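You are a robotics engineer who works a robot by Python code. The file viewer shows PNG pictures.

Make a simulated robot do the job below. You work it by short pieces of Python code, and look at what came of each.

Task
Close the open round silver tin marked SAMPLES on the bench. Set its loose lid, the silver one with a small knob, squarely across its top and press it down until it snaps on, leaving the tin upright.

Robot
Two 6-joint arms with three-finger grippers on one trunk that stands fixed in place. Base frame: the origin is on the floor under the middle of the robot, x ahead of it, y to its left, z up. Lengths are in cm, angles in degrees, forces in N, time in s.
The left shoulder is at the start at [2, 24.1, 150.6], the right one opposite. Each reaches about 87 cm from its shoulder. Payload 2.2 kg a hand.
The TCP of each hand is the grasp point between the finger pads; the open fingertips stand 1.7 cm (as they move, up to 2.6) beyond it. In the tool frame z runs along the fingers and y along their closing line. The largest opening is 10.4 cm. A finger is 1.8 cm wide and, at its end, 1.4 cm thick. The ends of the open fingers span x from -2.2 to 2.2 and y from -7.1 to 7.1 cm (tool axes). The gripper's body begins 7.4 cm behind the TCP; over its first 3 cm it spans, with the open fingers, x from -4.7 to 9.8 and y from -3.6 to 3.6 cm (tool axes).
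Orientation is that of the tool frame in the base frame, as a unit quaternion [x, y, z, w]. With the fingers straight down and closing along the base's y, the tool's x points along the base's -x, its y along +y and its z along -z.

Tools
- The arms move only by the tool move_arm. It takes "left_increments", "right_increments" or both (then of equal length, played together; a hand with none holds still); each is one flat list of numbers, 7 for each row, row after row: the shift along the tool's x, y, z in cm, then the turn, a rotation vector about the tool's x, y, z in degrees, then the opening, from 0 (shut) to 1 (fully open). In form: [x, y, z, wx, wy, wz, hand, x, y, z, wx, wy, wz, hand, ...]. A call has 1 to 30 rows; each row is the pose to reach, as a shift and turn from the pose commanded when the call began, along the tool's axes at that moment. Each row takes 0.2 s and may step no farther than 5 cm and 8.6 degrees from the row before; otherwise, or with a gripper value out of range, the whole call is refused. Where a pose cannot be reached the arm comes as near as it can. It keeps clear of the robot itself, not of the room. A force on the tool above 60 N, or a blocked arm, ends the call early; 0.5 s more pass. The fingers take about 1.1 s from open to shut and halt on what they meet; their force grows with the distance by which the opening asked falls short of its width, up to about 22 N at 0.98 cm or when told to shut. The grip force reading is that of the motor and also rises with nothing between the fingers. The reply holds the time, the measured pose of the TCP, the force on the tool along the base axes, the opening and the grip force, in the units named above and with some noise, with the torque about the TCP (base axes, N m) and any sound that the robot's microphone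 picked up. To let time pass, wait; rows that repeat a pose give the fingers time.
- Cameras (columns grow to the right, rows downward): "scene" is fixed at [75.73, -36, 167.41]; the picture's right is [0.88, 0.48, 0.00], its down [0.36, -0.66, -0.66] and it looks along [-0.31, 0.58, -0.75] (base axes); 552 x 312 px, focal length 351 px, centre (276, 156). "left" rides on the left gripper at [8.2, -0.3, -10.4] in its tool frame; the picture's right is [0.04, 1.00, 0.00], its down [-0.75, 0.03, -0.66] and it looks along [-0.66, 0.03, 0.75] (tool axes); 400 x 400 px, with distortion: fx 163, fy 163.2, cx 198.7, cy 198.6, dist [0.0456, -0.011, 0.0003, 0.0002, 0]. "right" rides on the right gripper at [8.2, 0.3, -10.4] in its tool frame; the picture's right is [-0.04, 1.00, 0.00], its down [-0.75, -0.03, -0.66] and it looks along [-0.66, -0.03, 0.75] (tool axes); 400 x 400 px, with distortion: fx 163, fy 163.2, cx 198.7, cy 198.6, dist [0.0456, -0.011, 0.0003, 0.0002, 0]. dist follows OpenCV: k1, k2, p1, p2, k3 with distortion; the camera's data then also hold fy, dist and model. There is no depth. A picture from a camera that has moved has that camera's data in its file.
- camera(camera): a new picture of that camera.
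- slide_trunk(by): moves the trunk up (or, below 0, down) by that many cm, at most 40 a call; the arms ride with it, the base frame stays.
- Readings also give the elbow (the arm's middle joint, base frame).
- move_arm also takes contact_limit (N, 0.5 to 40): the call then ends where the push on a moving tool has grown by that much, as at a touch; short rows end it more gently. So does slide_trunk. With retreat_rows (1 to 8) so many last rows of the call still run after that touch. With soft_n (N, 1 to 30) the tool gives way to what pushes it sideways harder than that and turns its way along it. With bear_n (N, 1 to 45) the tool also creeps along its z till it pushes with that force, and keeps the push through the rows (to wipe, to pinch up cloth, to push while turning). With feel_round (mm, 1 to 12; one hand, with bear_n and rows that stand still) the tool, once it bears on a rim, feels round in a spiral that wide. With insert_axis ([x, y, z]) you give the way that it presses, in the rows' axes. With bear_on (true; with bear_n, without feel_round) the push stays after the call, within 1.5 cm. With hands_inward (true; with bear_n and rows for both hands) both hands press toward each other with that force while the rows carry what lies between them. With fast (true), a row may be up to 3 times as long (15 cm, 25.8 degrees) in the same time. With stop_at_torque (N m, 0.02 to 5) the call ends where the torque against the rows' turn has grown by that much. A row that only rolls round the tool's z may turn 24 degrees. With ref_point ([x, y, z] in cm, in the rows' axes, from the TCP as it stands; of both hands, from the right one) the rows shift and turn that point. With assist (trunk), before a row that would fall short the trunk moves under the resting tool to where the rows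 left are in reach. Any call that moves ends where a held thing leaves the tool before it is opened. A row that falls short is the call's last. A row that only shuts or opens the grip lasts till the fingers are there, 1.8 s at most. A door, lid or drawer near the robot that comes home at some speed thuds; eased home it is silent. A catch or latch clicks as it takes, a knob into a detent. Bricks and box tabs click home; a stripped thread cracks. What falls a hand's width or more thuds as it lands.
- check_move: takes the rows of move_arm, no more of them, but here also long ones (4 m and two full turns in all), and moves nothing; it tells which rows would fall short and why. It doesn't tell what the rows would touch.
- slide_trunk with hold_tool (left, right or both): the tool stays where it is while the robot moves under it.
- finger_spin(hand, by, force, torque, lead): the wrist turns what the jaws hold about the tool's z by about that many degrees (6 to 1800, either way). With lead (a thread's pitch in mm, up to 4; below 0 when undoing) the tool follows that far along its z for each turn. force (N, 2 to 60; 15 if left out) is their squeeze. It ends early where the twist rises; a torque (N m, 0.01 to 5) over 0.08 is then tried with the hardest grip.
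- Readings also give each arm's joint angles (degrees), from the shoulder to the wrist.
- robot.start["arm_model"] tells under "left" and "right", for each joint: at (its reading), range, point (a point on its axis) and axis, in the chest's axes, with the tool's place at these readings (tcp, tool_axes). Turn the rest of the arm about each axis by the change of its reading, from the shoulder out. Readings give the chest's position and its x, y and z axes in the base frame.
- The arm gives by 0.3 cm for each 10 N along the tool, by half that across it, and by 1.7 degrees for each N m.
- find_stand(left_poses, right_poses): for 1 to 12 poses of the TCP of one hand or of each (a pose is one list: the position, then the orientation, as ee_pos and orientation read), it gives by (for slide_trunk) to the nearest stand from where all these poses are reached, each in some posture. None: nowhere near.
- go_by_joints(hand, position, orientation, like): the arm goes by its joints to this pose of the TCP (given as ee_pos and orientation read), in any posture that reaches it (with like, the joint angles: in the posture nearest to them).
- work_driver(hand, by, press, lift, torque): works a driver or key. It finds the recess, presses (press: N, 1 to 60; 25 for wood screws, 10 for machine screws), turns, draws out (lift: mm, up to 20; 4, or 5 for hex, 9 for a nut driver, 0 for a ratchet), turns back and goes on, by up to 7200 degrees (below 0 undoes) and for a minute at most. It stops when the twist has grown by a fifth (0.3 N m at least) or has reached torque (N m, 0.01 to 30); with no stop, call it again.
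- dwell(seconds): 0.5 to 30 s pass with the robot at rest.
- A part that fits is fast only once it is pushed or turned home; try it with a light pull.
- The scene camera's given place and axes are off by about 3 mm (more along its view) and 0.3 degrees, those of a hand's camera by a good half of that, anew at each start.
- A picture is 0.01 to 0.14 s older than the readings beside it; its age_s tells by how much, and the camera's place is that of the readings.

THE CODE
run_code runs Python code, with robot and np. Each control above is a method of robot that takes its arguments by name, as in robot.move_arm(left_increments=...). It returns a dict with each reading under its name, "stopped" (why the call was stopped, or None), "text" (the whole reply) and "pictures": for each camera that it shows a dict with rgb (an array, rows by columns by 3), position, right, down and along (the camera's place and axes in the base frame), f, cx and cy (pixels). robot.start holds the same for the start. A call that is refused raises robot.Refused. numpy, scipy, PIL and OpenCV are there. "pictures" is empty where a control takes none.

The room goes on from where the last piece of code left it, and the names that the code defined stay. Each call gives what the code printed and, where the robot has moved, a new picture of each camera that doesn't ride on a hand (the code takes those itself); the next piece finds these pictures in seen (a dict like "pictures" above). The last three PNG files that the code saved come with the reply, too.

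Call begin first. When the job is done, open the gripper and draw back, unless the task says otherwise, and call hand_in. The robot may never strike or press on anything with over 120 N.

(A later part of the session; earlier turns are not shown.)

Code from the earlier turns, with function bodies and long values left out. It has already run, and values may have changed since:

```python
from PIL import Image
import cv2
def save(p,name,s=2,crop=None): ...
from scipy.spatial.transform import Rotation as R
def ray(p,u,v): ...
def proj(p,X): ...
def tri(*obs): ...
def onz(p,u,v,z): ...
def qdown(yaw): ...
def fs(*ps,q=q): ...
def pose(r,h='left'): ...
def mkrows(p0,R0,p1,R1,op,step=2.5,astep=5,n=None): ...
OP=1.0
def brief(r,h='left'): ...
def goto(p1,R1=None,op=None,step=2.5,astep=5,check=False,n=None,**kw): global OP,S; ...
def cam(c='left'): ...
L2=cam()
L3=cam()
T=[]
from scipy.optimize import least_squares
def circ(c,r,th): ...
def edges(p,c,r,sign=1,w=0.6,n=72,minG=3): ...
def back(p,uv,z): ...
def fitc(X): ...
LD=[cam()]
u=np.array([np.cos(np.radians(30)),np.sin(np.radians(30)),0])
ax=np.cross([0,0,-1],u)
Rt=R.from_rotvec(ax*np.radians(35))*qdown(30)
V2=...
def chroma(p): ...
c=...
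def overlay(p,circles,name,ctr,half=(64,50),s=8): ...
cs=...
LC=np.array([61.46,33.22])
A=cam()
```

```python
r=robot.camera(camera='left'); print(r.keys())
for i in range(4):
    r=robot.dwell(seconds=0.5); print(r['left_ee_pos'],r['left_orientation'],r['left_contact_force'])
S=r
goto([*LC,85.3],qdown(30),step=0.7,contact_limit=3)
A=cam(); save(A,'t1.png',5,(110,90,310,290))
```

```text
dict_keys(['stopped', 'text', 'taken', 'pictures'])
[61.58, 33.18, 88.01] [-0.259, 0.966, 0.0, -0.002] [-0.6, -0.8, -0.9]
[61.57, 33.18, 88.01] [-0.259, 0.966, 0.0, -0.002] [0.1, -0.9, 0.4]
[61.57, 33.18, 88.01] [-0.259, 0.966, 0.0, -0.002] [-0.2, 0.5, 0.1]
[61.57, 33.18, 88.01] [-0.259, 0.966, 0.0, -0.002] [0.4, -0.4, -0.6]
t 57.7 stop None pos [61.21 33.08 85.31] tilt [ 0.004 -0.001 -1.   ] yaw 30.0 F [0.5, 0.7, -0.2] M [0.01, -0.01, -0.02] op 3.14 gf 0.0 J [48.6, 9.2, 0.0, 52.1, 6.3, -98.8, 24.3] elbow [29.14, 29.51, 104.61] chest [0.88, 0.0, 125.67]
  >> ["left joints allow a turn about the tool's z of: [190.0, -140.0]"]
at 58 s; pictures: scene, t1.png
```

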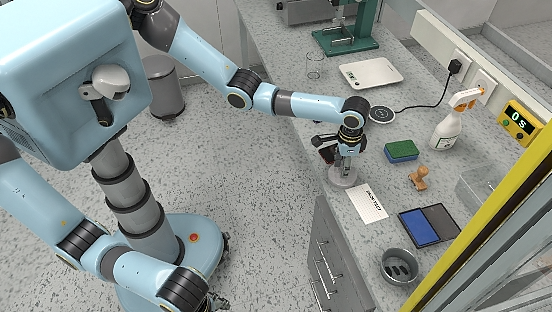

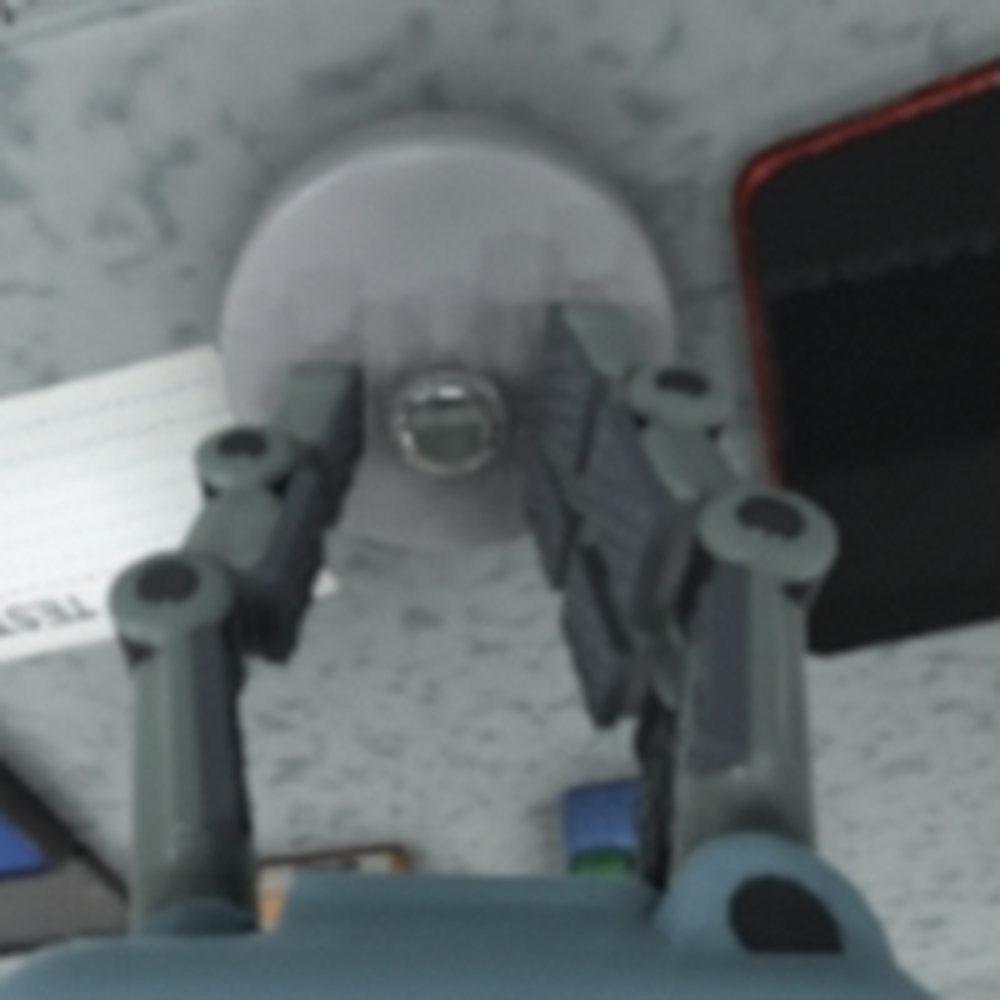

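```python
def rel(d,w=(0,0,0),op=None,n=1,hold=0,quiet=False,**kw):
    # d, w in base axes
    global S,OP
    p0,R0=pose(S)
    if op is not None: OP=op
    dt=R0.inv().apply(np.array(d,float)); wt=R0.inv().apply(np.array(w,float))
    rows=[]
    for i in list(range(1,n+1))+[n]*hold:
        rows+=list(dt*i/n)+list(wt*i/n)+[OP]
    S=robot.move_arm(left_increments=[float(x) for x in rows],**kw)
    if not quiet: brief(S)
    return S
def fine(p1,R1,it=3,gain=0.7,tol=0.06):
    for i in range(it):
        p0,R0=pose(S); d=np.array(p1)-p0; w=(R1*R0.inv()).as_rotvec(degrees=True)
        if np.linalg.norm(d)<tol and np.linalg.norm(w)<0.35: break
        rel(d*gain,w*gain*(np.linalg.norm(w)>0.3),n=1,hold=1,quiet=True)
    brief(S)
fine([*LC,85.2],qdown(30))
rel([0,0,-1.6],n=16,contact_limit=3)
A=cam(); save(A,'t1.png',5,(110,90,310,290))
```

```text
t 59.6 stop None pos [61.54 33.15 85.26] tilt [ 0.003  0.003 -1.   ] yaw 30.0 F [1.0, 0.0, 0.3] M [0.0, 0.01, -0.02] op 3.14 gf 0.1 J [49.0, 9.2, 0.0, 51.1, 6.2, -98.2, 24.2] elbow [29.86, 29.62, 105.05] chest [0.89, -0.01, 125.67]
  >> ["left joints allow a turn about the tool's z of: [190.0, -140.0]"]
t 62.5 stop stopped in row 12 (left hand): the force on the tool changed by as much as was asked; the commanded pose now lies on the row's line, as far along as the tool got pos [61.41 33.25 84.38] tilt [ 0.001  0.004 -1.   ] yaw 30.1 F [-0.2, 0.2, 1.3] M [0.02, -0.01, 0.01] op 3.14 gf 0.0 J [49.3, 9.0, 0.0, 49.0, 6.0, -96.4, 24.1] elbow [30.0, 29.47, 104.91] chest [0.87, -0.01, 125.67]
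  >> ["left joints allow a turn about the tool's z of: [190.0, -140.0]", "stopped in row 12 (left hand): the force on the tool changed by as much as was asked; the commanded pose now lies on the row's line, as far along as the tool got"]
at 63 s; pictures: scene, t1.png
```

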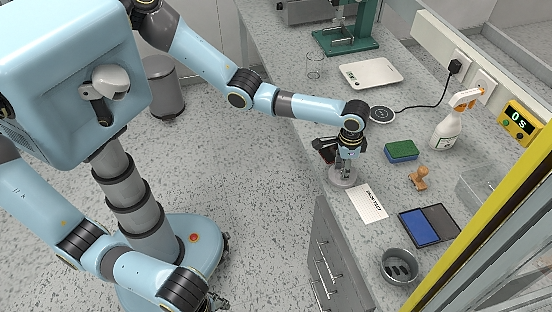

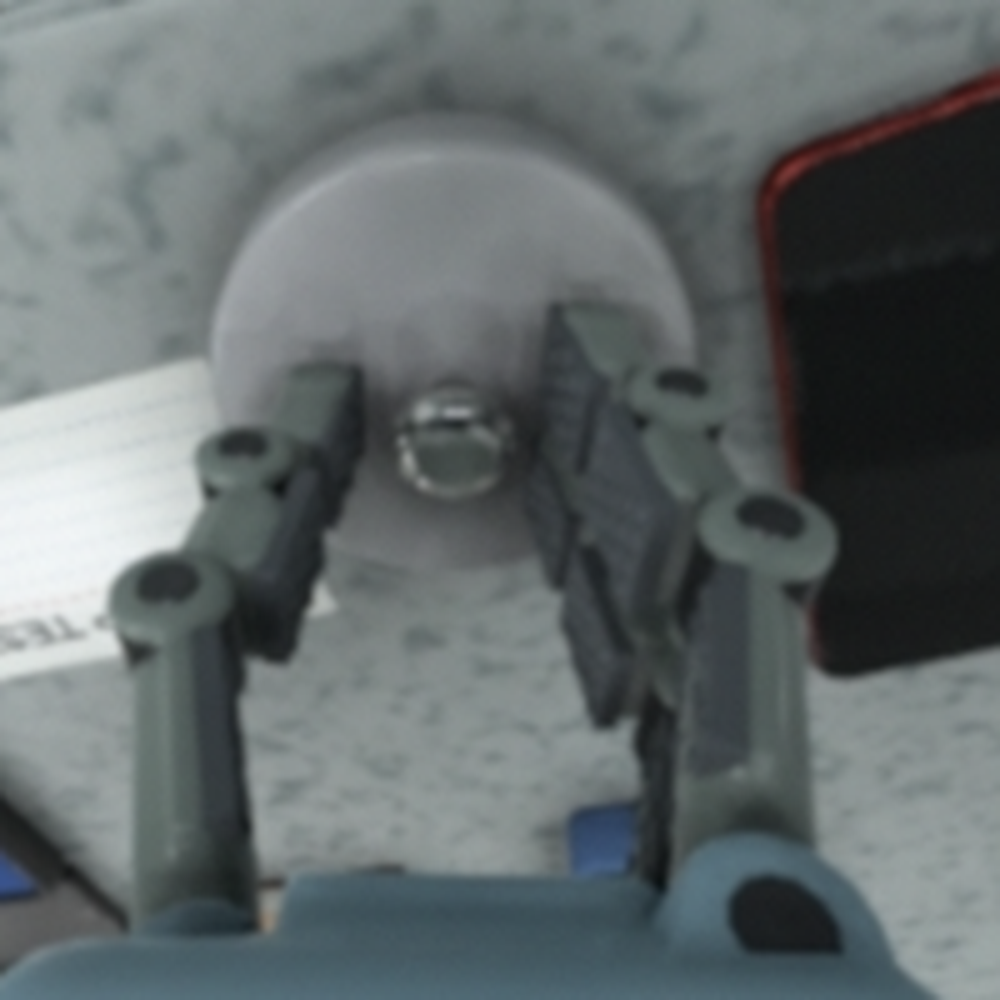

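```python
rel([0.02,-0.02,0.15],hold=1)
rel([0,0,0],op=0.2,hold=2)
rel([0,0,0],op=0.0,hold=4)
A=cam(); save(A,'t1.png',5,(110,90,310,290))
```

```text
t 63.1 stop None pos [61.46 33.24 84.49] tilt [ 0.003  0.003 -1.   ] yaw 30.0 F [1.0, -0.5, 0.3] M [0.03, -0.02, -0.02] op 3.14 gf 0.1 J [49.1, 9.1, 0.0, 49.6, 6.1, -96.9, 24.1] elbow [29.86, 29.36, 104.78] chest [0.89, -0.02, 125.67]
  >> ["left joints allow a turn about the tool's z of: [190.0, -140.0]"]
t 64.1 stop None pos [61.51 33.28 84.53] tilt [ 0.003  0.003 -1.   ] yaw 30.3 F [-0.3, -0.4, -0.3] M [-0.01, 0.02, -0.01] op 2.08 gf 0.1 J [49.2, 9.1, 0.0, 49.4, 6.1, -96.8, 24.1] elbow [29.71, 29.3, 104.76] chest [0.89, 0.0, 125.67]
  >> ["left joints allow a turn about the tool's z of: [190.0, -140.0]"]
t 65.5 stop None pos [61.46 33.23 84.53] tilt [ 0.002  0.001 -1.   ] yaw 30.3 F [0.0, 0.0, 1.8] M [-0.06, -0.04, -0.02] op 1.88 gf 21.4 J [49.1, 9.1, 0.0, 49.6, 6.3, -96.9, 24.1] elbow [30.03, 29.43, 104.49] chest [0.88, -0.01, 125.68]
  >> ["left joints allow a turn about the tool's z of: [190.0, -140.0]"]
at 66 s; pictures: scene, t1.png
```

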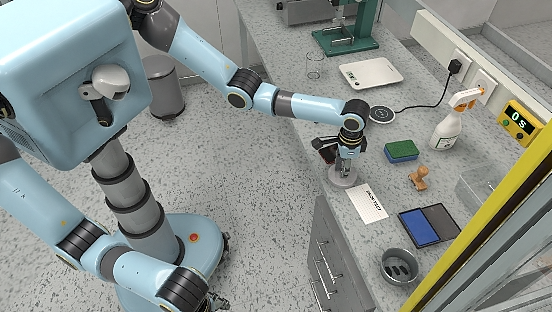

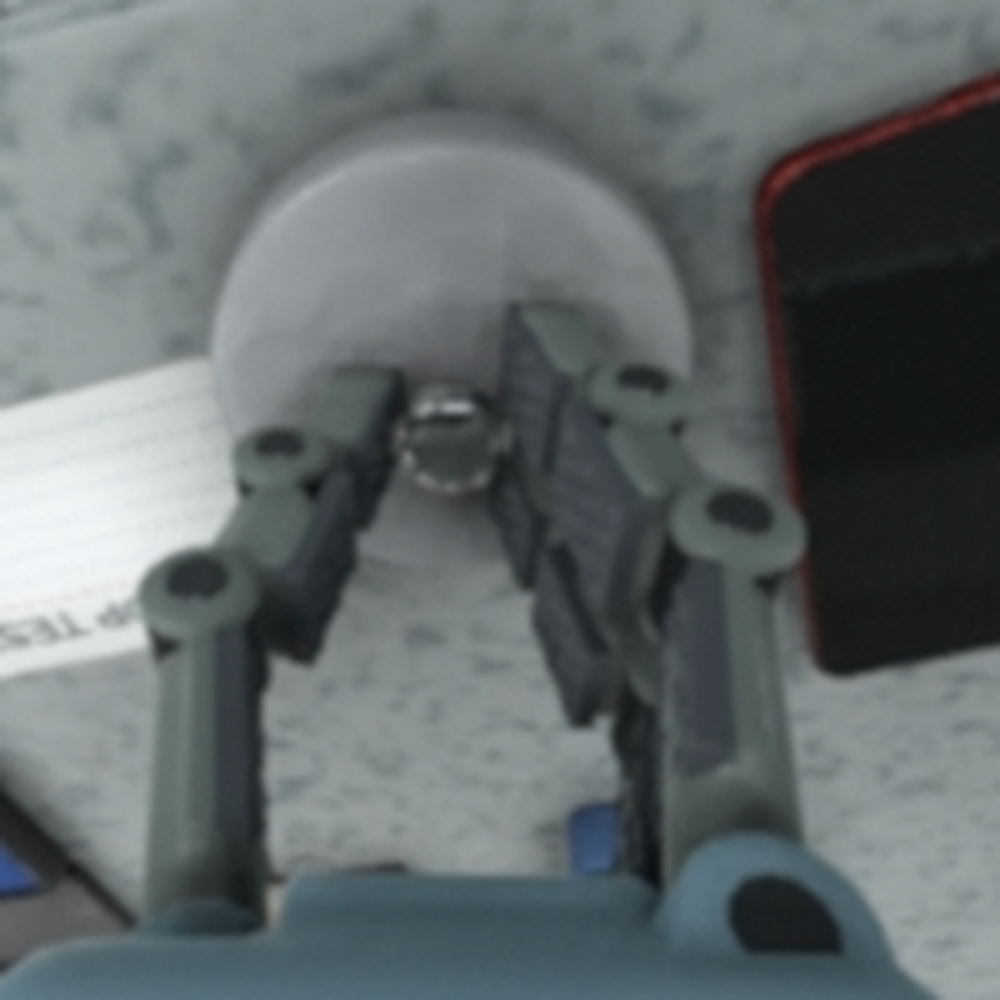

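```python
G0=A; SG=S
rel([0,0,1.5],n=5)
rel([0,0,7.5],n=8)
G1=cam(); save(G1,'t1.png',5,(110,90,310,290))
save(cam('scene'),'s.png',8,(300,110,400,200))
```

```text
t 66.9 stop None pos [61.52 33.26 86.09] tilt [ 0.002  0.001 -1.   ] yaw 30.0 F [-0.3, 0.2, 1.0] M [-0.01, 0.04, 0.05] op 1.88 gf 22.2 J [49.4, 9.2, 0.0, 51.9, 6.2, -99.4, 24.2] elbow [29.92, 29.52, 105.29] chest [0.9, -0.01, 125.67]
  >> ["left joints allow a turn about the tool's z of: [190.0, -140.0]"]
t 69.0 stop None pos [61.57 33.15 93.46] tilt [ 0.002 -0.001 -1.   ] yaw 30.0 F [1.0, -0.5, -0.1] M [-0.03, -0.03, 0.04] op 1.88 gf 21.8 J [52.3, 9.8, 0.0, 59.9, 6.6, -110.4, 24.8] elbow [30.69, 29.84, 106.67] chest [0.9, -0.01, 125.67]
  >> ["left joints allow a turn about the tool's z of: [190.0, -140.0]"]
at 69 s; pictures: scene, t1.png, s.png
```

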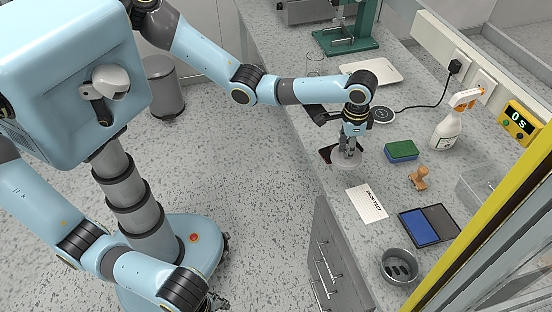

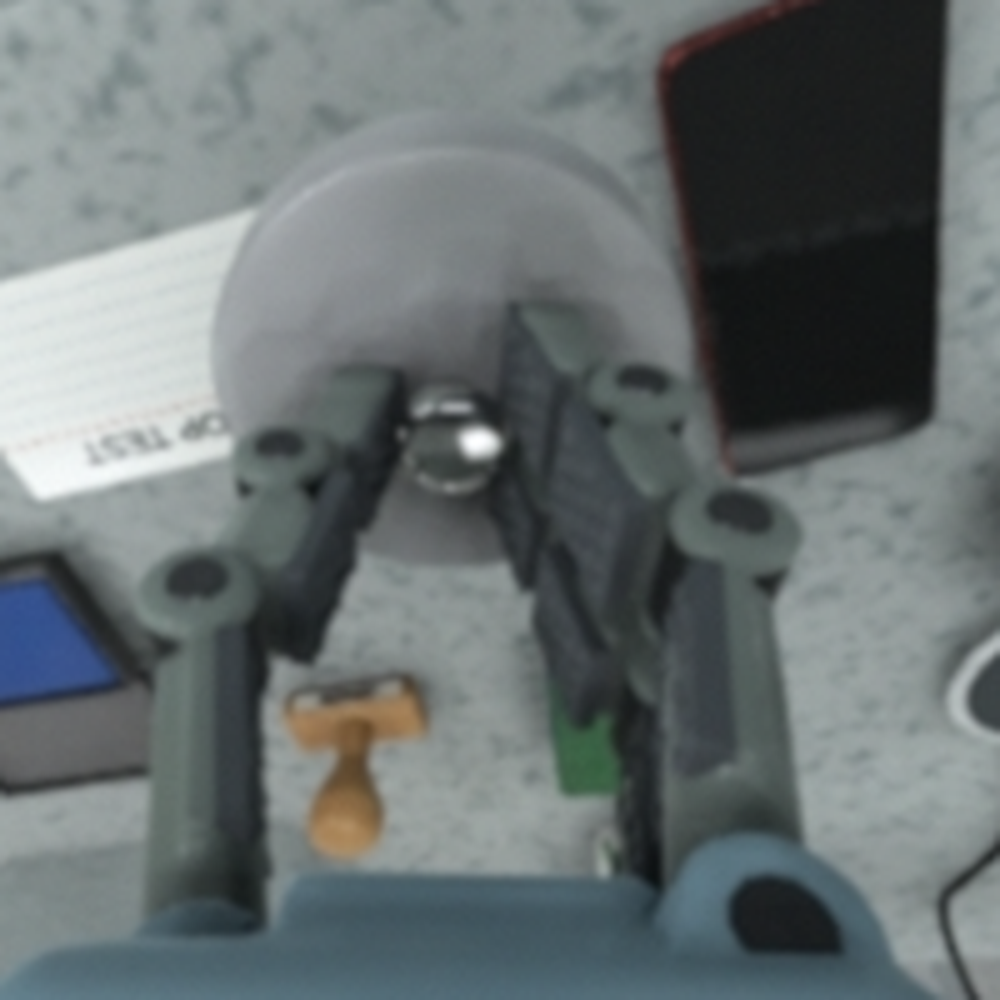

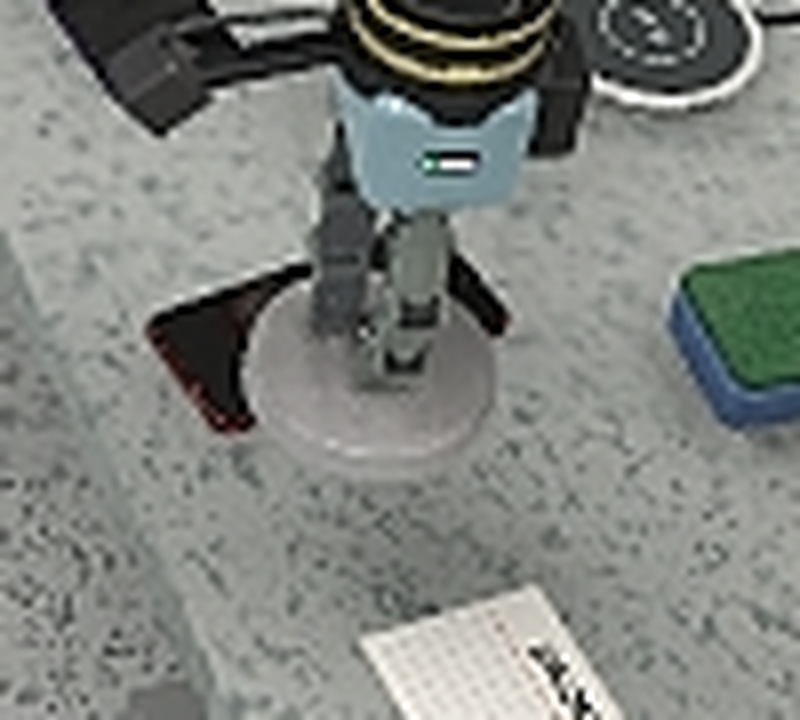

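```python
tv=T+[L2,L3]
for k,p in enumerate(tv):
    c=np.array([55.83,57.93,85.5]); e=edges(p,c,4.22,w=0.35)
    if k==4:
        cc=proj(p,c)[0]; e=e[e[:,1]>cc[1]-12]
    p['e']=e
    q,res=fitc(back(p,e,85.5)); print(k,q.round(2),round(res,3),len(e),p['position'])
def adj(p,dt,dw):
    M=np.stack([p['right'],p['down'],p['along']],1); M2=M@R.from_rotvec(dw).as_matrix()
    q=dict(p); q['position']=p['position']+M@dt; q['right'],q['down'],q['along']=M2.T; return q
def nrm(p,e):
    K=np.array([[p['f'],0,p['cx']],[0,p['fy'],p['cy']],[0,0,1]])
    xy=cv2.undistortPoints(e.reshape(-1,1,2),K,np.array(p['dist']))[:,0]; return np.c_[xy,np.ones(len(xy))]
for p in tv: p['n']=nrm(p,p['e'])
def resid(x):
    out=[]
    for p in tv:
        q=adj(p,x[4:7],x[7:10]); M=np.stack([q['right'],q['down'],q['along']],1); d=p['n']@M.T
        X=q['position']+d*((x[2]-q['position'][2])/d[:,2])[:,None]
        out+=list((np.hypot(X[:,0]-x[0],X[:,1]-x[1])-x[3])/0.05/3)
    return np.r_[out,x[4:7]/0.15,x[7:10]/np.radians(0.2)]
s=least_squares(resid,[55.83,57.93,85.5,4.2,0,0,0,0,0,0],loss='soft_l1'); print(s.x.round(3),np.std(s.fun[:-6])*0.15)
TC=s.x[:2].copy()
```

```text
0 [55.74 57.94  4.2 ] 0.028 72 [ 49.35  52.38 104.1 ]
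1 [55.85 57.79  4.23] 0.026 71 [ 60.91  52.02 104.57]
2 [55.8  58.03  4.21] 0.022 72 [ 49.3   52.74 104.39]
3 [55.87 57.95  4.23] 0.016 70 [ 50.05  64.16 104.32]
4 [55.89 57.86  4.19] 0.016 44 [ 60.91  64.07 104.32]
5 [55.77 57.98  4.21] 0.024 72 [ 49.51  52.76 104.92]
6 [55.74 58.    4.14] 0.026 69 [ 43.8   44.51 110.43]
7 [55.85 57.96  4.14] 0.052 72 [ 43.75  44.42 104.43]
[ 5.5838e+01  5.7911e+01  8.5967e+01  4.1350e+00 -5.4000e-02 -4.8000e-02
 -3.6000e-02 -1.3000e-02 -1.0000e-03 -2.0000e-03] 0.061431425878319186
at 69 s; pictures: none, as the robot has not moved
```

```python
TC=np.array([55.84,57.91])
c=goto([*TC,93.5],qdown(30),check=True)
assert 'every row is in reach' in c['text']
goto([*TC,93.5],qdown(30),step=1.5)
fine([*TC,93.3],qdown(30))
G2=cam(); save(G2,'t0.png',5,(110,70,310,270))
rel([0,0,-2.2],n=8,contact_limit=3)
fine([*TC,91.0],qdown(30))
G3=cam(); save(G3,'t1.png',5,(110,70,310,270))
save(cam('scene'),'s.png',10,(315,70,395,145))
```

```text
every row is in reach
t 72.8 stop None pos [55.85 58.06 93.79] tilt [-0.002  0.006 -1.   ] yaw 30.0 F [-0.2, 0.7, -0.5] M [0.0, 0.01, 0.01] op 1.88 gf 21.9 J [56.0, 34.5, 0.0, 43.0, 19.4, -101.3, 4.9] elbow [27.55, 43.25, 111.1] chest [0.89, 0.02, 125.67]
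  >> ["left joints allow a turn about the tool's z of: [170.0, -160.0]"]
t 74.8 stop None pos [56.02 57.82 93.31] tilt [ 0.002  0.001 -1.   ] yaw 30.0 F [-0.4, 0.7, -1.0] M [0.0, -0.02, 0.02] op 1.88 gf 22.1 J [56.0, 34.3, 0.0, 42.1, 19.7, -100.5, 4.9] elbow [27.66, 43.65, 111.48] chest [0.89, 0.02, 125.67]
  >> ["left joints allow a turn about the tool's z of: [170.0, -160.0]"]
t 76.8 stop None pos [55.75 57.82 91.  ] tilt [ 0.002  0.001 -1.   ] yaw 30.0 F [-0.8, -0.8, -0.1] M [0.0, -0.02, 0.02] op 1.88 gf 21.5 J [55.3, 33.8, 0.0, 39.6, 19.6, -97.3, 4.4] elbow [27.73, 43.51, 111.26] chest [0.89, 0.02, 125.67]
  >> ["left joints allow a turn about the tool's z of: [170.0, -160.0]"]
t 78.6 stop None pos [55.95 57.84 91.09] tilt [ 0.003  0.003 -1.   ] yaw 30.0 F [0.8, 0.5, -0.1] M [-0.03, 0.01, 0.01] op 1.88 gf 22.6 J [55.0, 33.9, 0.0, 39.9, 19.8, -97.3, 4.5] elbow [27.42, 43.12, 111.03] chest [0.88, 0.02, 125.67]
  >> ["left joints allow a turn about the tool's z of: [170.0, -160.0]"]
at 79 s; pictures: scene, t0.png, t1.png, s.png
```

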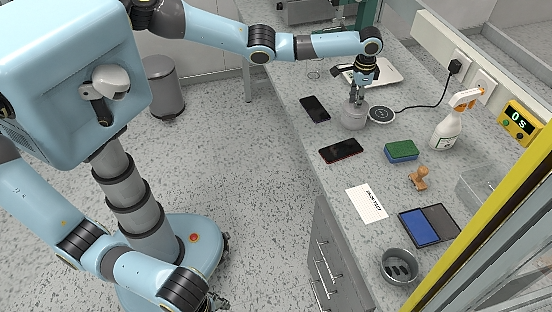

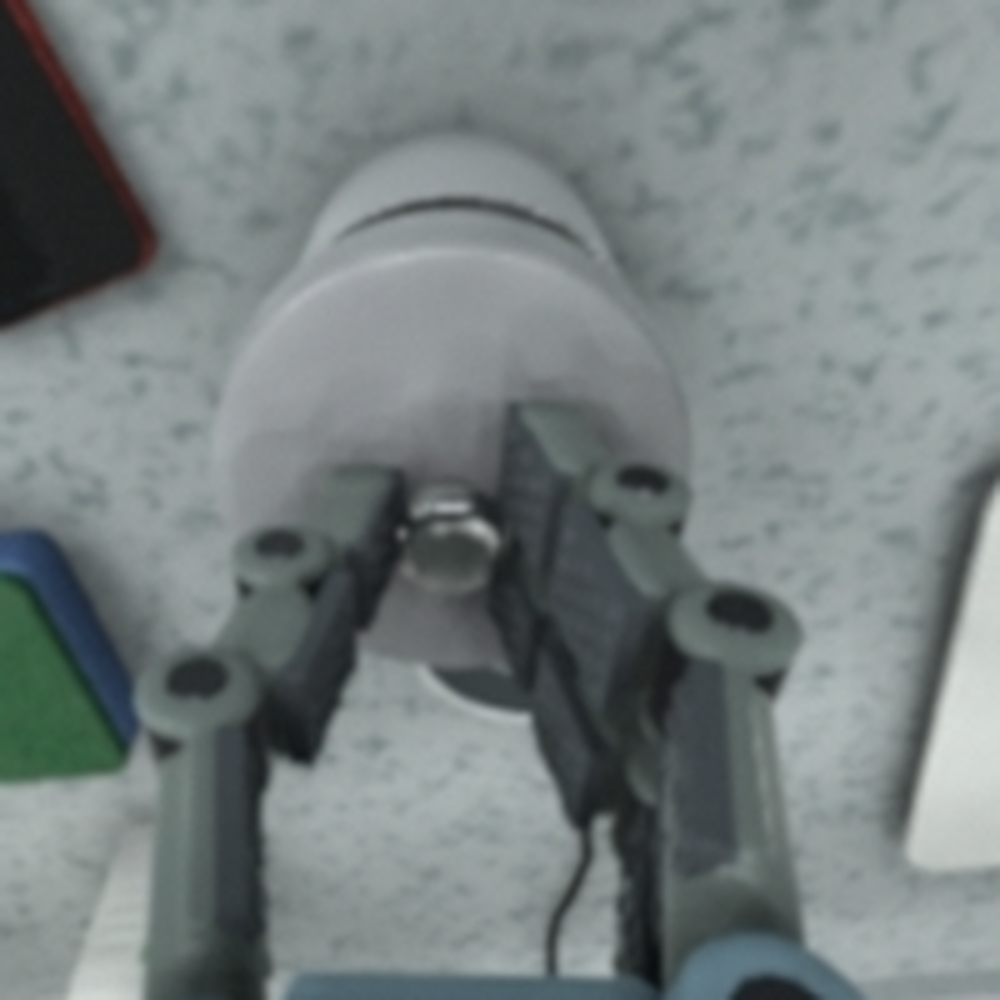

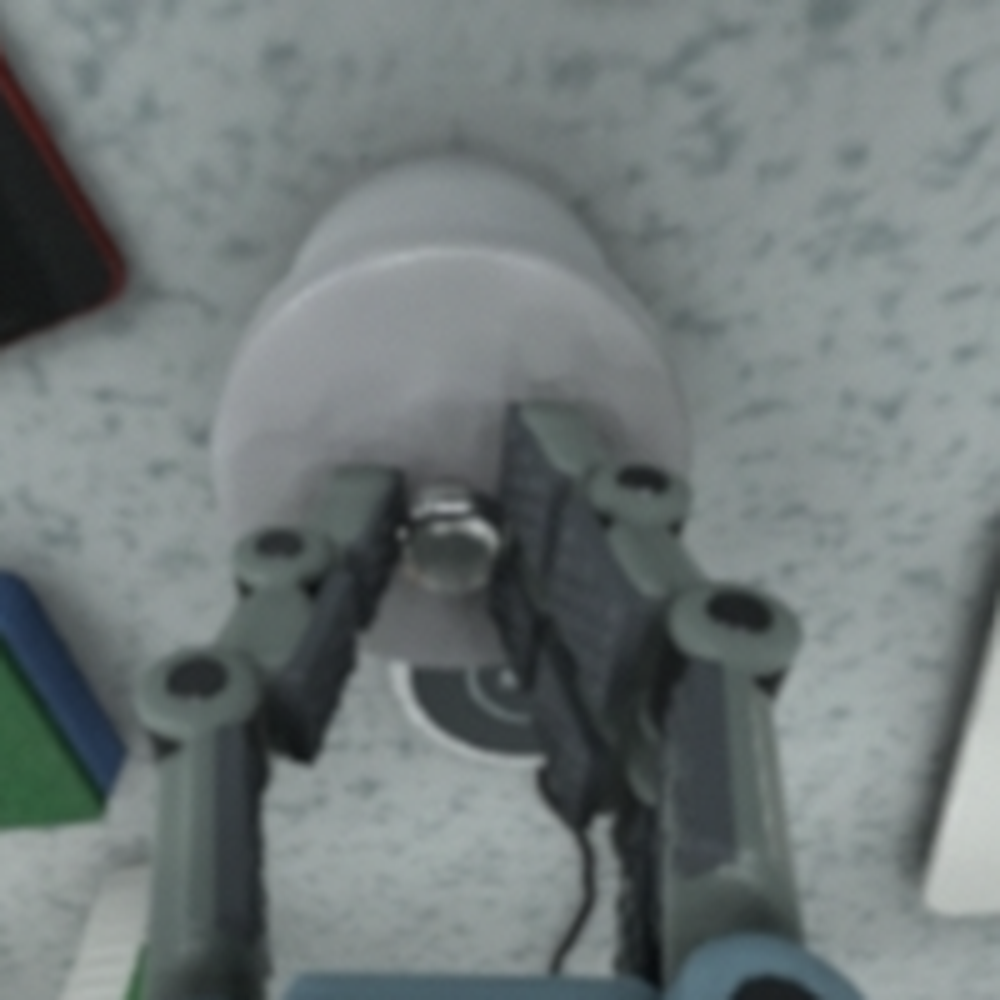

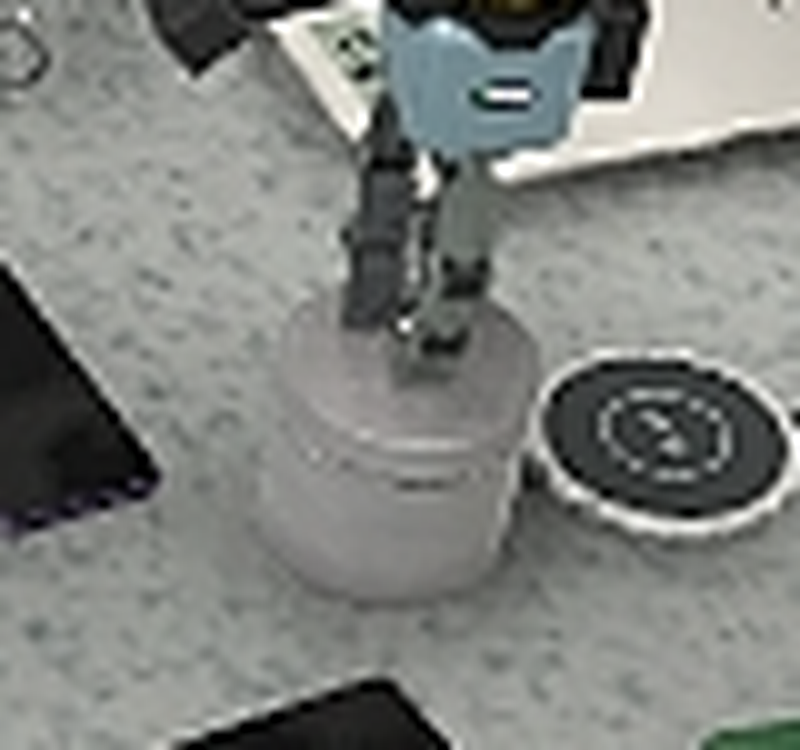

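```python
rel([-0.05,0.05,-0.4],n=4,hold=1,contact_limit=4)
rel([0,0,-1.5],n=30,contact_limit=4)
r=robot.dwell(seconds=0.6); S=r; brief(S)
G4=cam(); save(G4,'t1.png',5,(110,70,310,270))
save(cam('scene'),'s.png',10,(315,70,395,145))
```

```text
t 79.8 stop None pos [55.78 57.86 90.63] tilt [ 0.003  0.003 -1.   ] yaw 30.0 F [0.2, -0.3, -0.3] M [0.0, 0.0, 0.0] op 1.88 gf 21.8 J [54.8, 33.8, 0.0, 39.6, 19.8, -96.7, 4.4] elbow [27.6, 43.31, 110.93] chest [0.89, 0.01, 125.67]
  >> ["left joints allow a turn about the tool's z of: [170.0, -160.0]"]
t 86.1 stop None pos [55.82 57.82 89.11] tilt [ 0.002  0.001 -1.   ] yaw 30.0 F [0.7, 0.0, 0.7] M [-0.07, 0.0, -0.02] op 1.88 gf 21.8 J [55.0, 33.3, 0.0, 36.6, 19.4, -94.1, 3.8] elbow [27.55, 43.01, 110.95] chest [0.89, 0.01, 125.68]
  >> ["left joints allow a turn about the tool's z of: [170.0, -160.0]"]
t 86.7 stop None pos [55.82 57.83 89.11] tilt [ 0.002  0.001 -1.   ] yaw 30.0 F [-0.1, 0.5, 0.3] M [-0.02, 0.01, -0.01] op 1.88 gf 21.9 J [55.1, 33.3, 0.0, 36.5, 19.3, -94.1, 3.8] elbow [27.7, 43.08, 110.88] chest [0.88, 0.0, 125.67]
at 87 s; pictures: scene, t1.png, s.png
```

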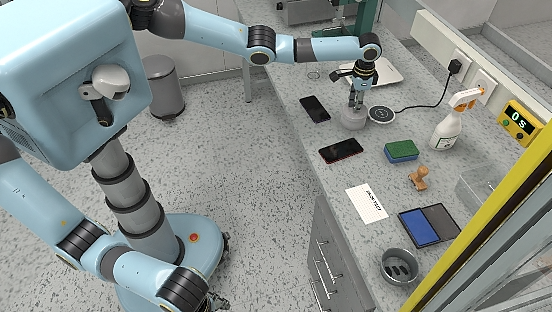

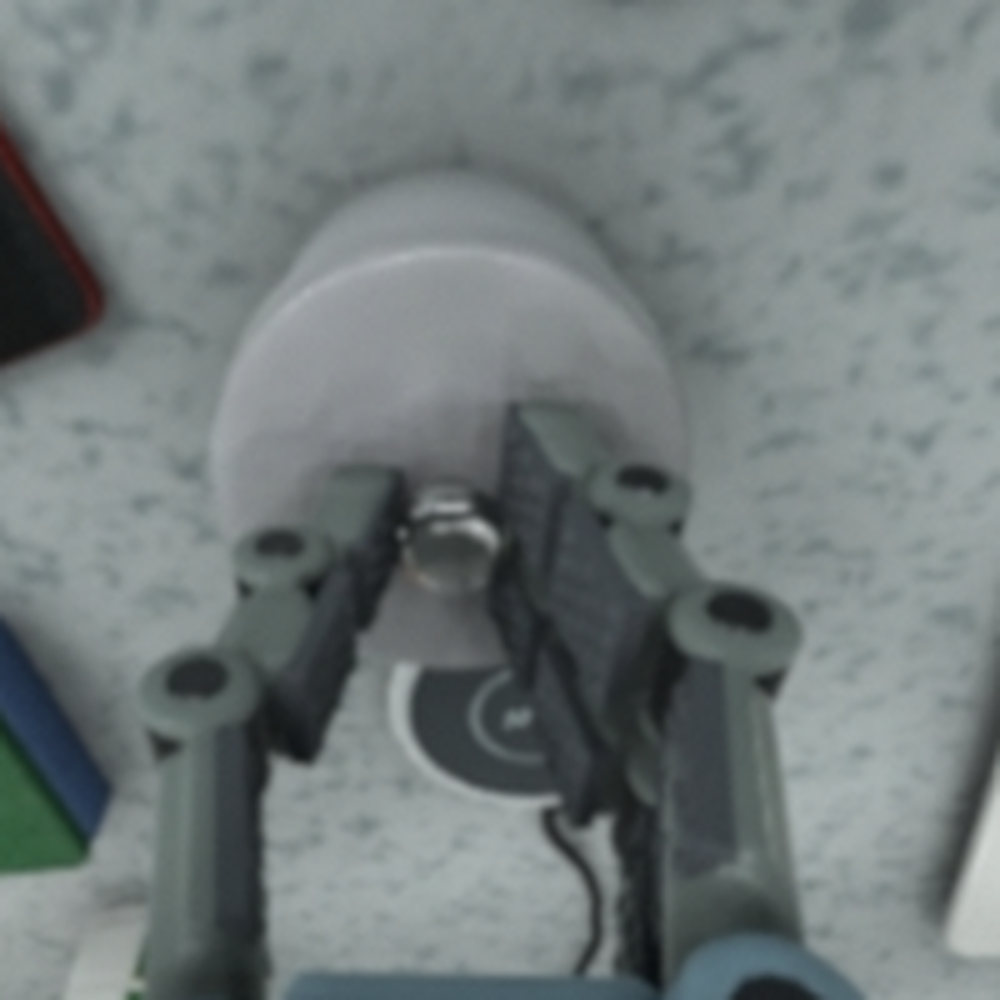

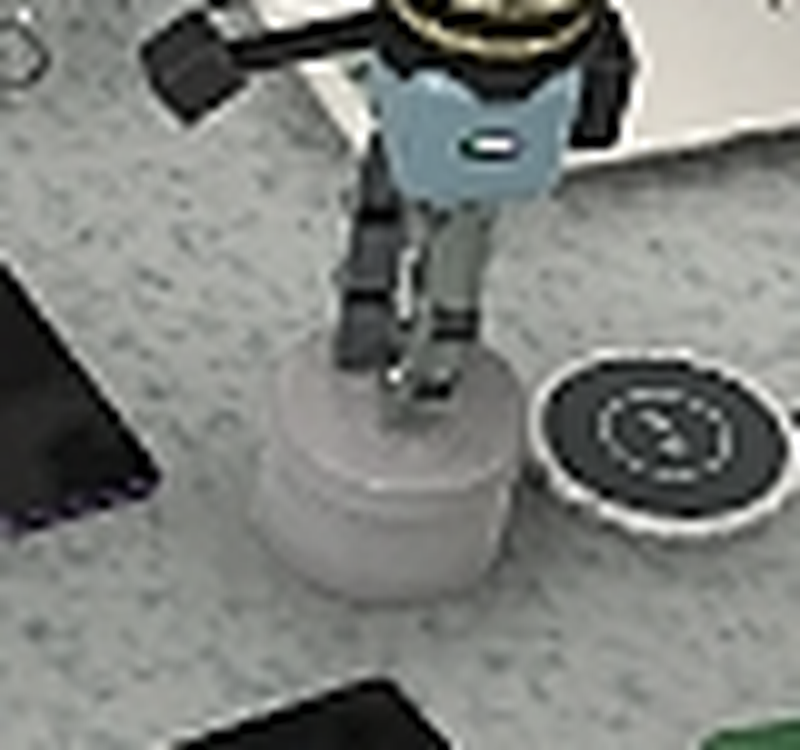

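```python
rel([0,0,-1.0],n=20,contact_limit=5)
r=robot.dwell(seconds=0.6); S=r; brief(S)
```

```text
t 88.3 stop stopped in row 5 (left hand): the force on the tool changed by as much as was asked; the commanded pose now lies on the row's line, as far along as the tool got pos [55.83 57.82 89.12] tilt [ 0.004  0.001 -1.   ] yaw 30.0 F [0.2, 0.9, 2.5] M [-0.02, -0.02, 0.0] op 1.88 gf 22.0 J [55.0, 33.3, 0.0, 36.6, 19.4, -94.0, 3.8] elbow [27.67, 42.96, 110.77] chest [0.87, -0.01, 125.67]
  >> ["left joints allow a turn about the tool's z of: [170.0, -160.0]", 'heard: snap', "stopped in row 5 (left hand): the force on the tool changed by as much as was asked; the commanded pose now lies on the row's line, as far along as the tool got"]
t 88.9 stop None pos [55.79 57.84 89.14] tilt [ 0.006  0.002 -1.   ] yaw 30.0 F [1.3, 1.1, 1.7] M [-0.04, -0.01, 0.0] op 1.88 gf 22.2 J [54.7, 33.4, 0.0, 37.1, 19.6, -94.2, 3.9] elbow [27.18, 42.81, 110.63] chest [0.89, 0.0, 125.67]
at 89 s; pictures: scene
```

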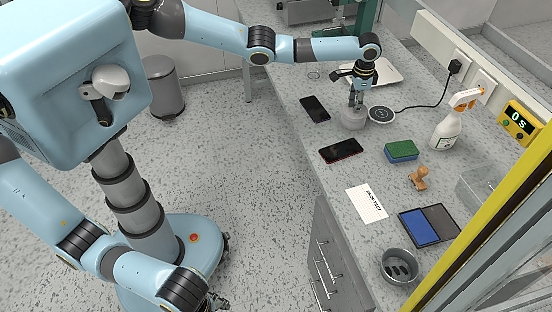

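```python
rel([0,0,-1.2],n=24,contact_limit=18)
r=robot.dwell(seconds=0.8); S=r; brief(S)
G5=cam(); save(G5,'t1.png',5,(110,70,310,270))
SC5=cam('scene'); save(SC5,'s.png',10,(315,70,395,145))
```

```text
t 94.5 stop stopped in row 24 (left hand): the force on the tool changed by as much as was asked; the commanded pose now lies on the row's line, as far along as the tool got pos [55.85 57.88 88.97] tilt [ 0.003  0.003 -1.   ] yaw 30.0 F [0.6, 0.2, 3.3] M [0.01, -0.04, -0.02] op 1.78 gf 22.3 J [55.2, 33.2, 0.0, 36.0, 19.2, -93.5, 3.6] elbow [27.64, 42.8, 110.81] chest [0.85, -0.03, 125.66]
  >> ["left joints allow a turn about the tool's z of: [170.0, -160.0]", 'heard: pop', "stopped in row 24 (left hand): the force on the tool changed by as much as was asked; the commanded pose now lies on the row's line, as far along as the tool got"]
t 95.2 stop None pos [55.82 57.84 88.97] tilt [ 0.003  0.003 -1.   ] yaw 30.0 F [1.2, -0.5, 1.5] M [-0.01, -0.03, 0.0] op 1.78 gf 21.8 J [54.8, 33.2, 0.0, 36.6, 19.4, -93.9, 3.8] elbow [27.41, 42.74, 110.72] chest [0.88, 0.0, 125.67]
at 95 s; pictures: scene, t1.png, s.png
```

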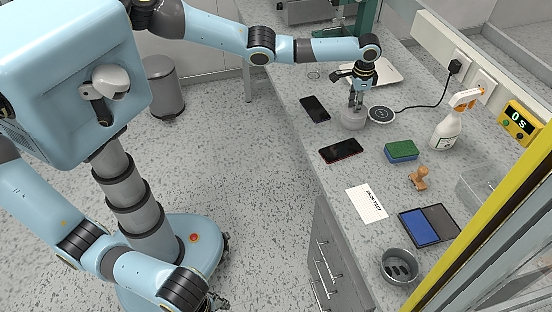

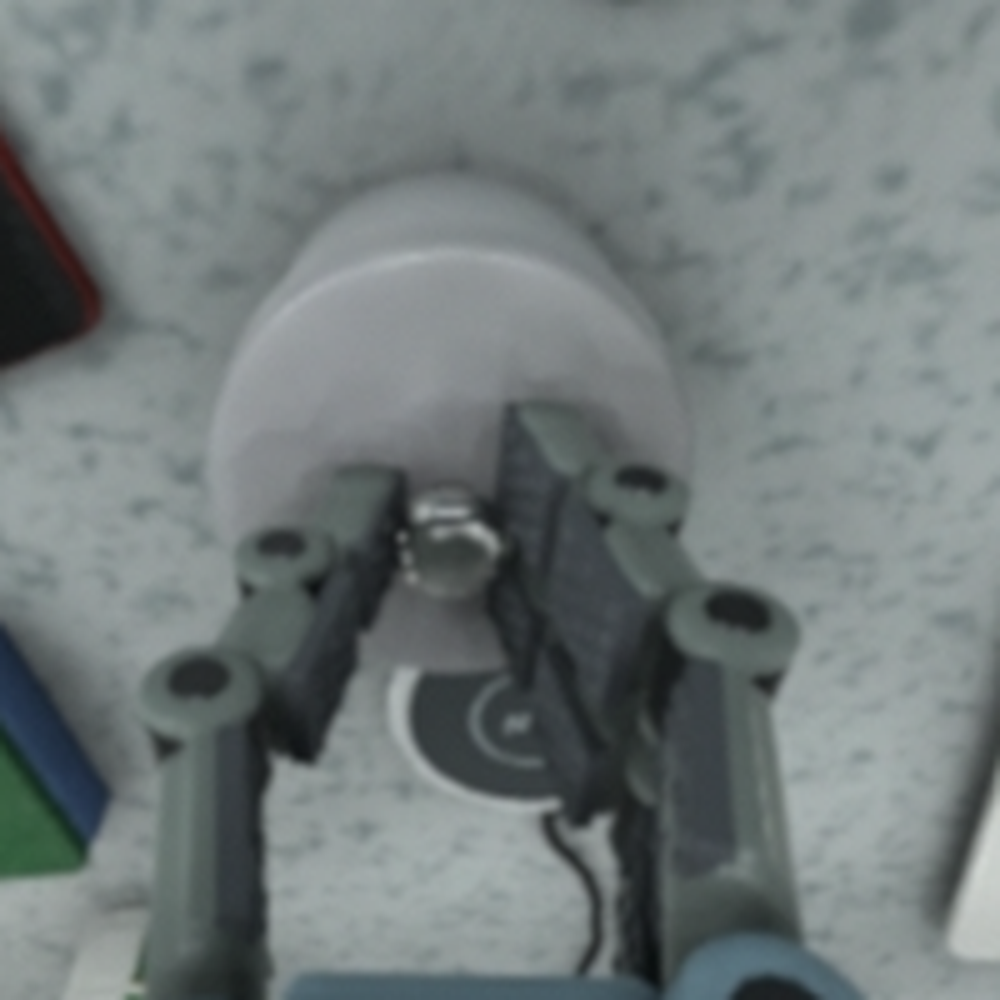

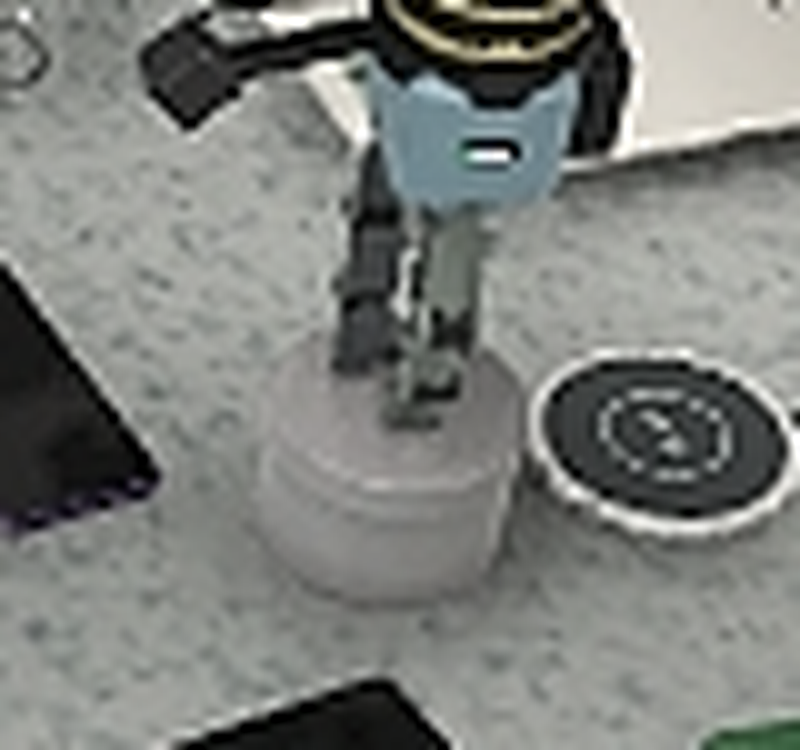

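```python
def avg(c,n=4):
    ps=[cam(c) for i in range(n)]; p=ps[0]; p['rgb']=np.mean([q['rgb'].astype(float) for q in ps],0).astype(np.uint8); return p
H0=avg('left'); C0=avg('scene')
rel([0,0,1.0],n=14,contact_limit=6)
r=robot.dwell(seconds=1.5); S=r; brief(S)
H1=avg('left'); C1=avg('scene')
def side(ps,crop,s,name):
    ims=[np.array(Image.fromarray(p['rgb']).crop(crop).resize(((crop[2]-crop[0])*s,(crop[3]-crop[1])*s),Image.BICUBIC)) for p in ps]
    Image.fromarray(np.hstack(ims)).save(name)
side([H0,H1],(145,90,255,210),6,'t1.png'); side([C0,C1],(333,92,378,137),14,'s.png')
```

```text
t 98.5 stop None pos [55.73 57.87 89.81] tilt [ 0.005  0.003 -1.   ] yaw 30.0 F [0.6, 0.2, -0.9] M [-0.02, -0.03, -0.02] op 1.78 gf 21.7 J [54.4, 33.6, 0.0, 38.9, 19.8, -95.6, 4.3] elbow [27.2, 43.28, 110.34] chest [0.9, 0.02, 125.67]
  >> ["left joints allow a turn about the tool's z of: [170.0, -160.0]"]
t 100.0 stop None pos [55.72 57.87 89.79] tilt [ 0.003  0.003 -1.   ] yaw 30.0 F [0.8, 0.4, -0.8] M [0.01, -0.02, -0.02] op 1.78 gf 21.4 J [54.4, 33.6, 0.0, 38.8, 19.8, -95.6, 4.3] elbow [27.2, 43.28, 110.34] chest [0.89, 0.01, 125.67]
at 100 s; pictures: scene, t1.png, s.png
```

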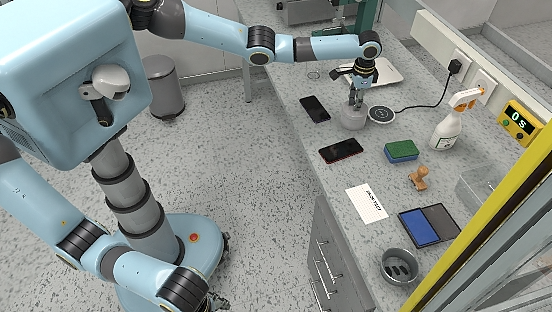

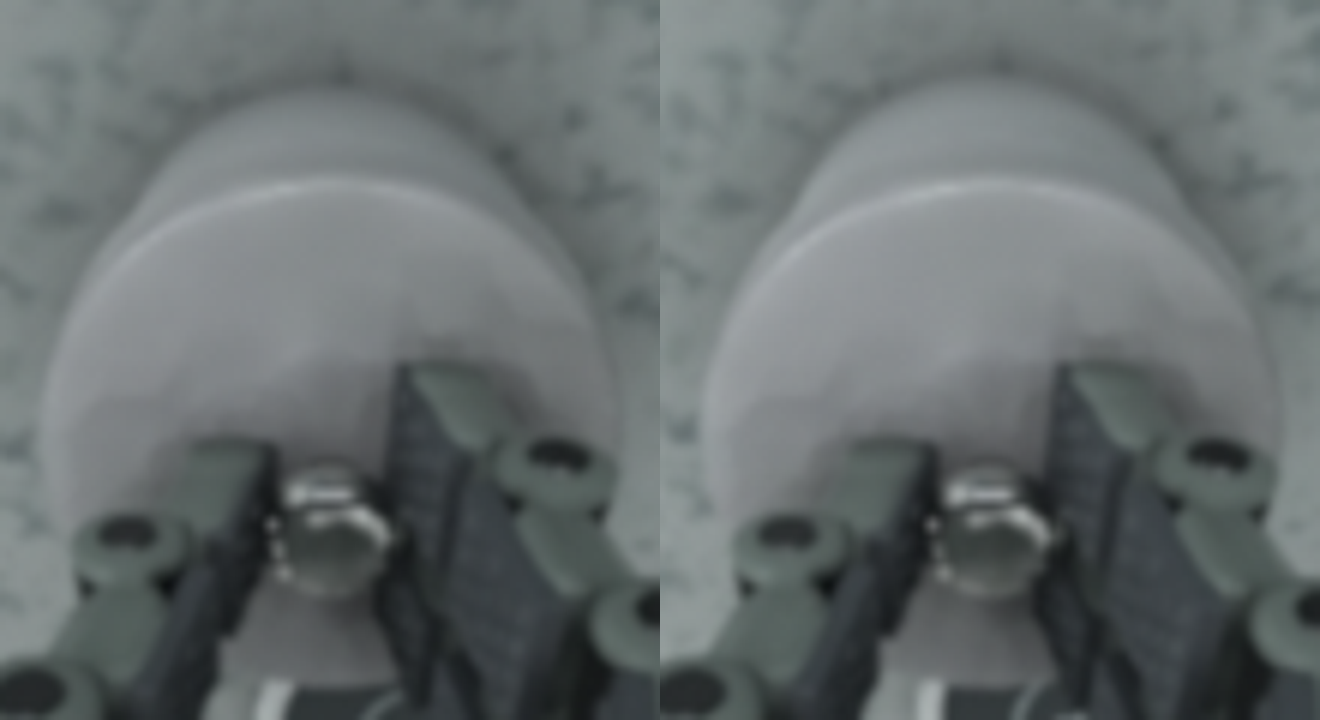

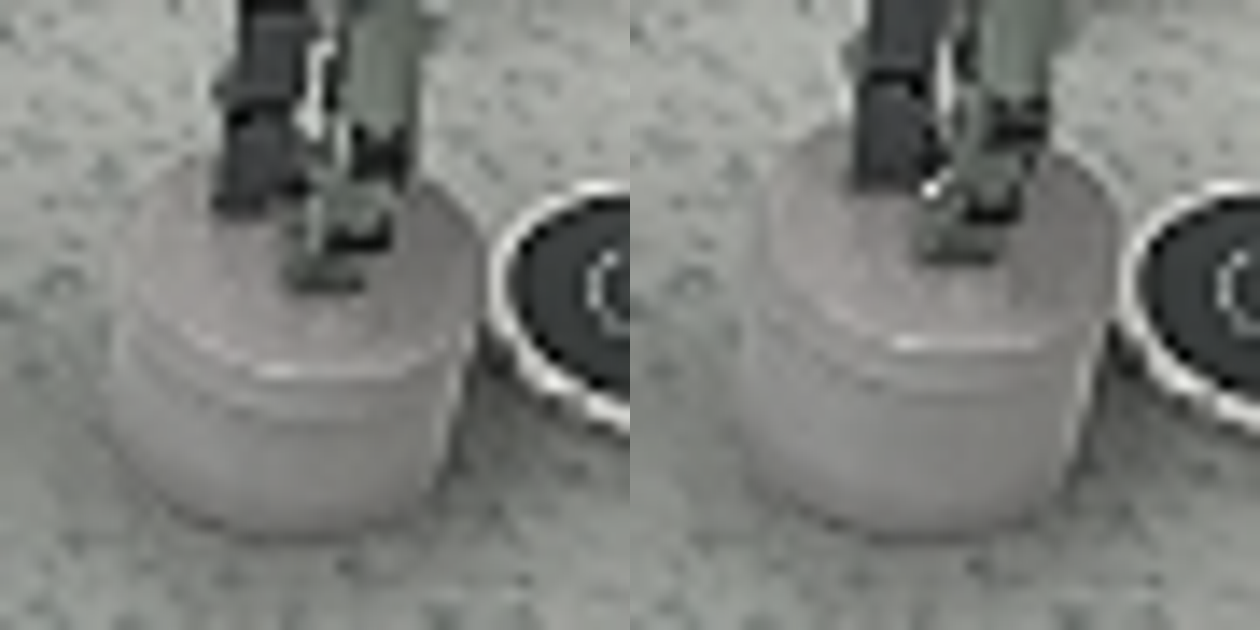

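```python
rel([0.06,0.02,-0.5],n=5,hold=1,contact_limit=4)
rel([0,0,-1.0],n=20,contact_limit=5)
r=robot.dwell(seconds=0.8); S=r; brief(S)
```

```text
t 101.4 stop None pos [55.79 57.91 89.35] tilt [ 0.003  0.003 -1.   ] yaw 30.0 F [-0.3, -0.4, 0.0] M [-0.02, 0.02, -0.01] op 1.78 gf 21.7 J [54.9, 33.4, 0.0, 37.1, 19.5, -94.5, 3.9] elbow [27.63, 42.88, 111.09] chest [0.9, 0.01, 125.67]
  >> ["left joints allow a turn about the tool's z of: [170.0, -160.0]"]
t 104.4 stop stopped in row 12 (left hand): the force on the tool changed by as much as was asked; the commanded pose now lies on the row's line, as far along as the tool got pos [55.85 57.99 89.1 ] tilt [ 0.003  0.003 -1.   ] yaw 30.0 F [-1.0, 0.2, 1.9] M [0.01, 0.02, -0.02] op 1.78 gf 21.6 J [55.2, 33.2, 0.0, 36.0, 19.1, -93.7, 3.7] elbow [27.68, 42.86, 110.93] chest [0.87, -0.01, 125.67]
  >> ["left joints allow a turn about the tool's z of: [170.0, -160.0]", 'heard: snap', "stopped in row 12 (left hand): the force on the tool changed by as much as was asked; the commanded pose now lies on the row's line, as far along as the tool got"]
t 105.2 stop None pos [55.86 57.99 89.1 ] tilt [ 0.003  0.003 -1.   ] yaw 30.0 F [-0.3, -0.1, 1.9] M [0.0, 0.01, 0.02] op 1.78 gf 22.0 J [55.2, 33.2, 0.0, 36.0, 19.1, -93.7, 3.7] elbow [27.68, 42.86, 110.93] chest [0.86, 0.0, 125.68]
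at 105 s; pictures: scene
```

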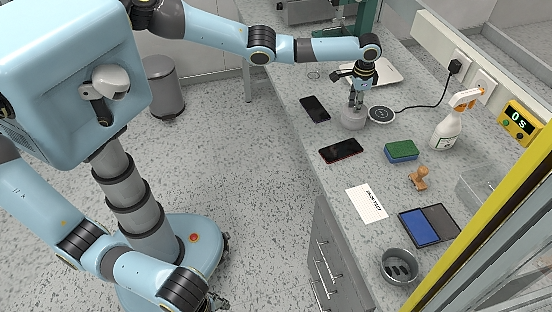

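```python
H0=avg('left'); C0=avg('scene')
rel([0,0,0.9],n=14,contact_limit=5)
r=robot.dwell(seconds=1.5); S=r; brief(S)
H1=avg('left'); C1=avg('scene')
side([H0,H1],(145,90,255,210),6,'t1.png'); side([C0,C1],(333,92,378,137),14,'s.png')
```

```text
t 108.2 stop None pos [55.85 57.98 89.79] tilt [ 0.003  0.003 -1.   ] yaw 30.0 F [-0.6, 0.3, -0.9] M [0.01, 0.01, 0.04] op 1.78 gf 21.5 J [55.2, 33.5, 0.0, 37.6, 19.4, -95.2, 4.0] elbow [27.85, 43.41, 110.94] chest [0.89, 0.01, 125.67]
  >> ["left joints allow a turn about the tool's z of: [170.0, -160.0]", 'heard: pop']
t 109.7 stop None pos [55.86 57.98 89.78] tilt [ 0.003  0.003 -1.   ] yaw 30.0 F [-0.3, -0.3, -0.1] M [-0.01, 0.0, -0.02] op 1.78 gf 21.6 J [55.2, 33.5, 0.0, 37.6, 19.4, -95.2, 4.0] elbow [27.85, 43.41, 110.94] chest [0.89, 0.01, 125.67]
at 110 s; pictures: scene, t1.png, s.png
```

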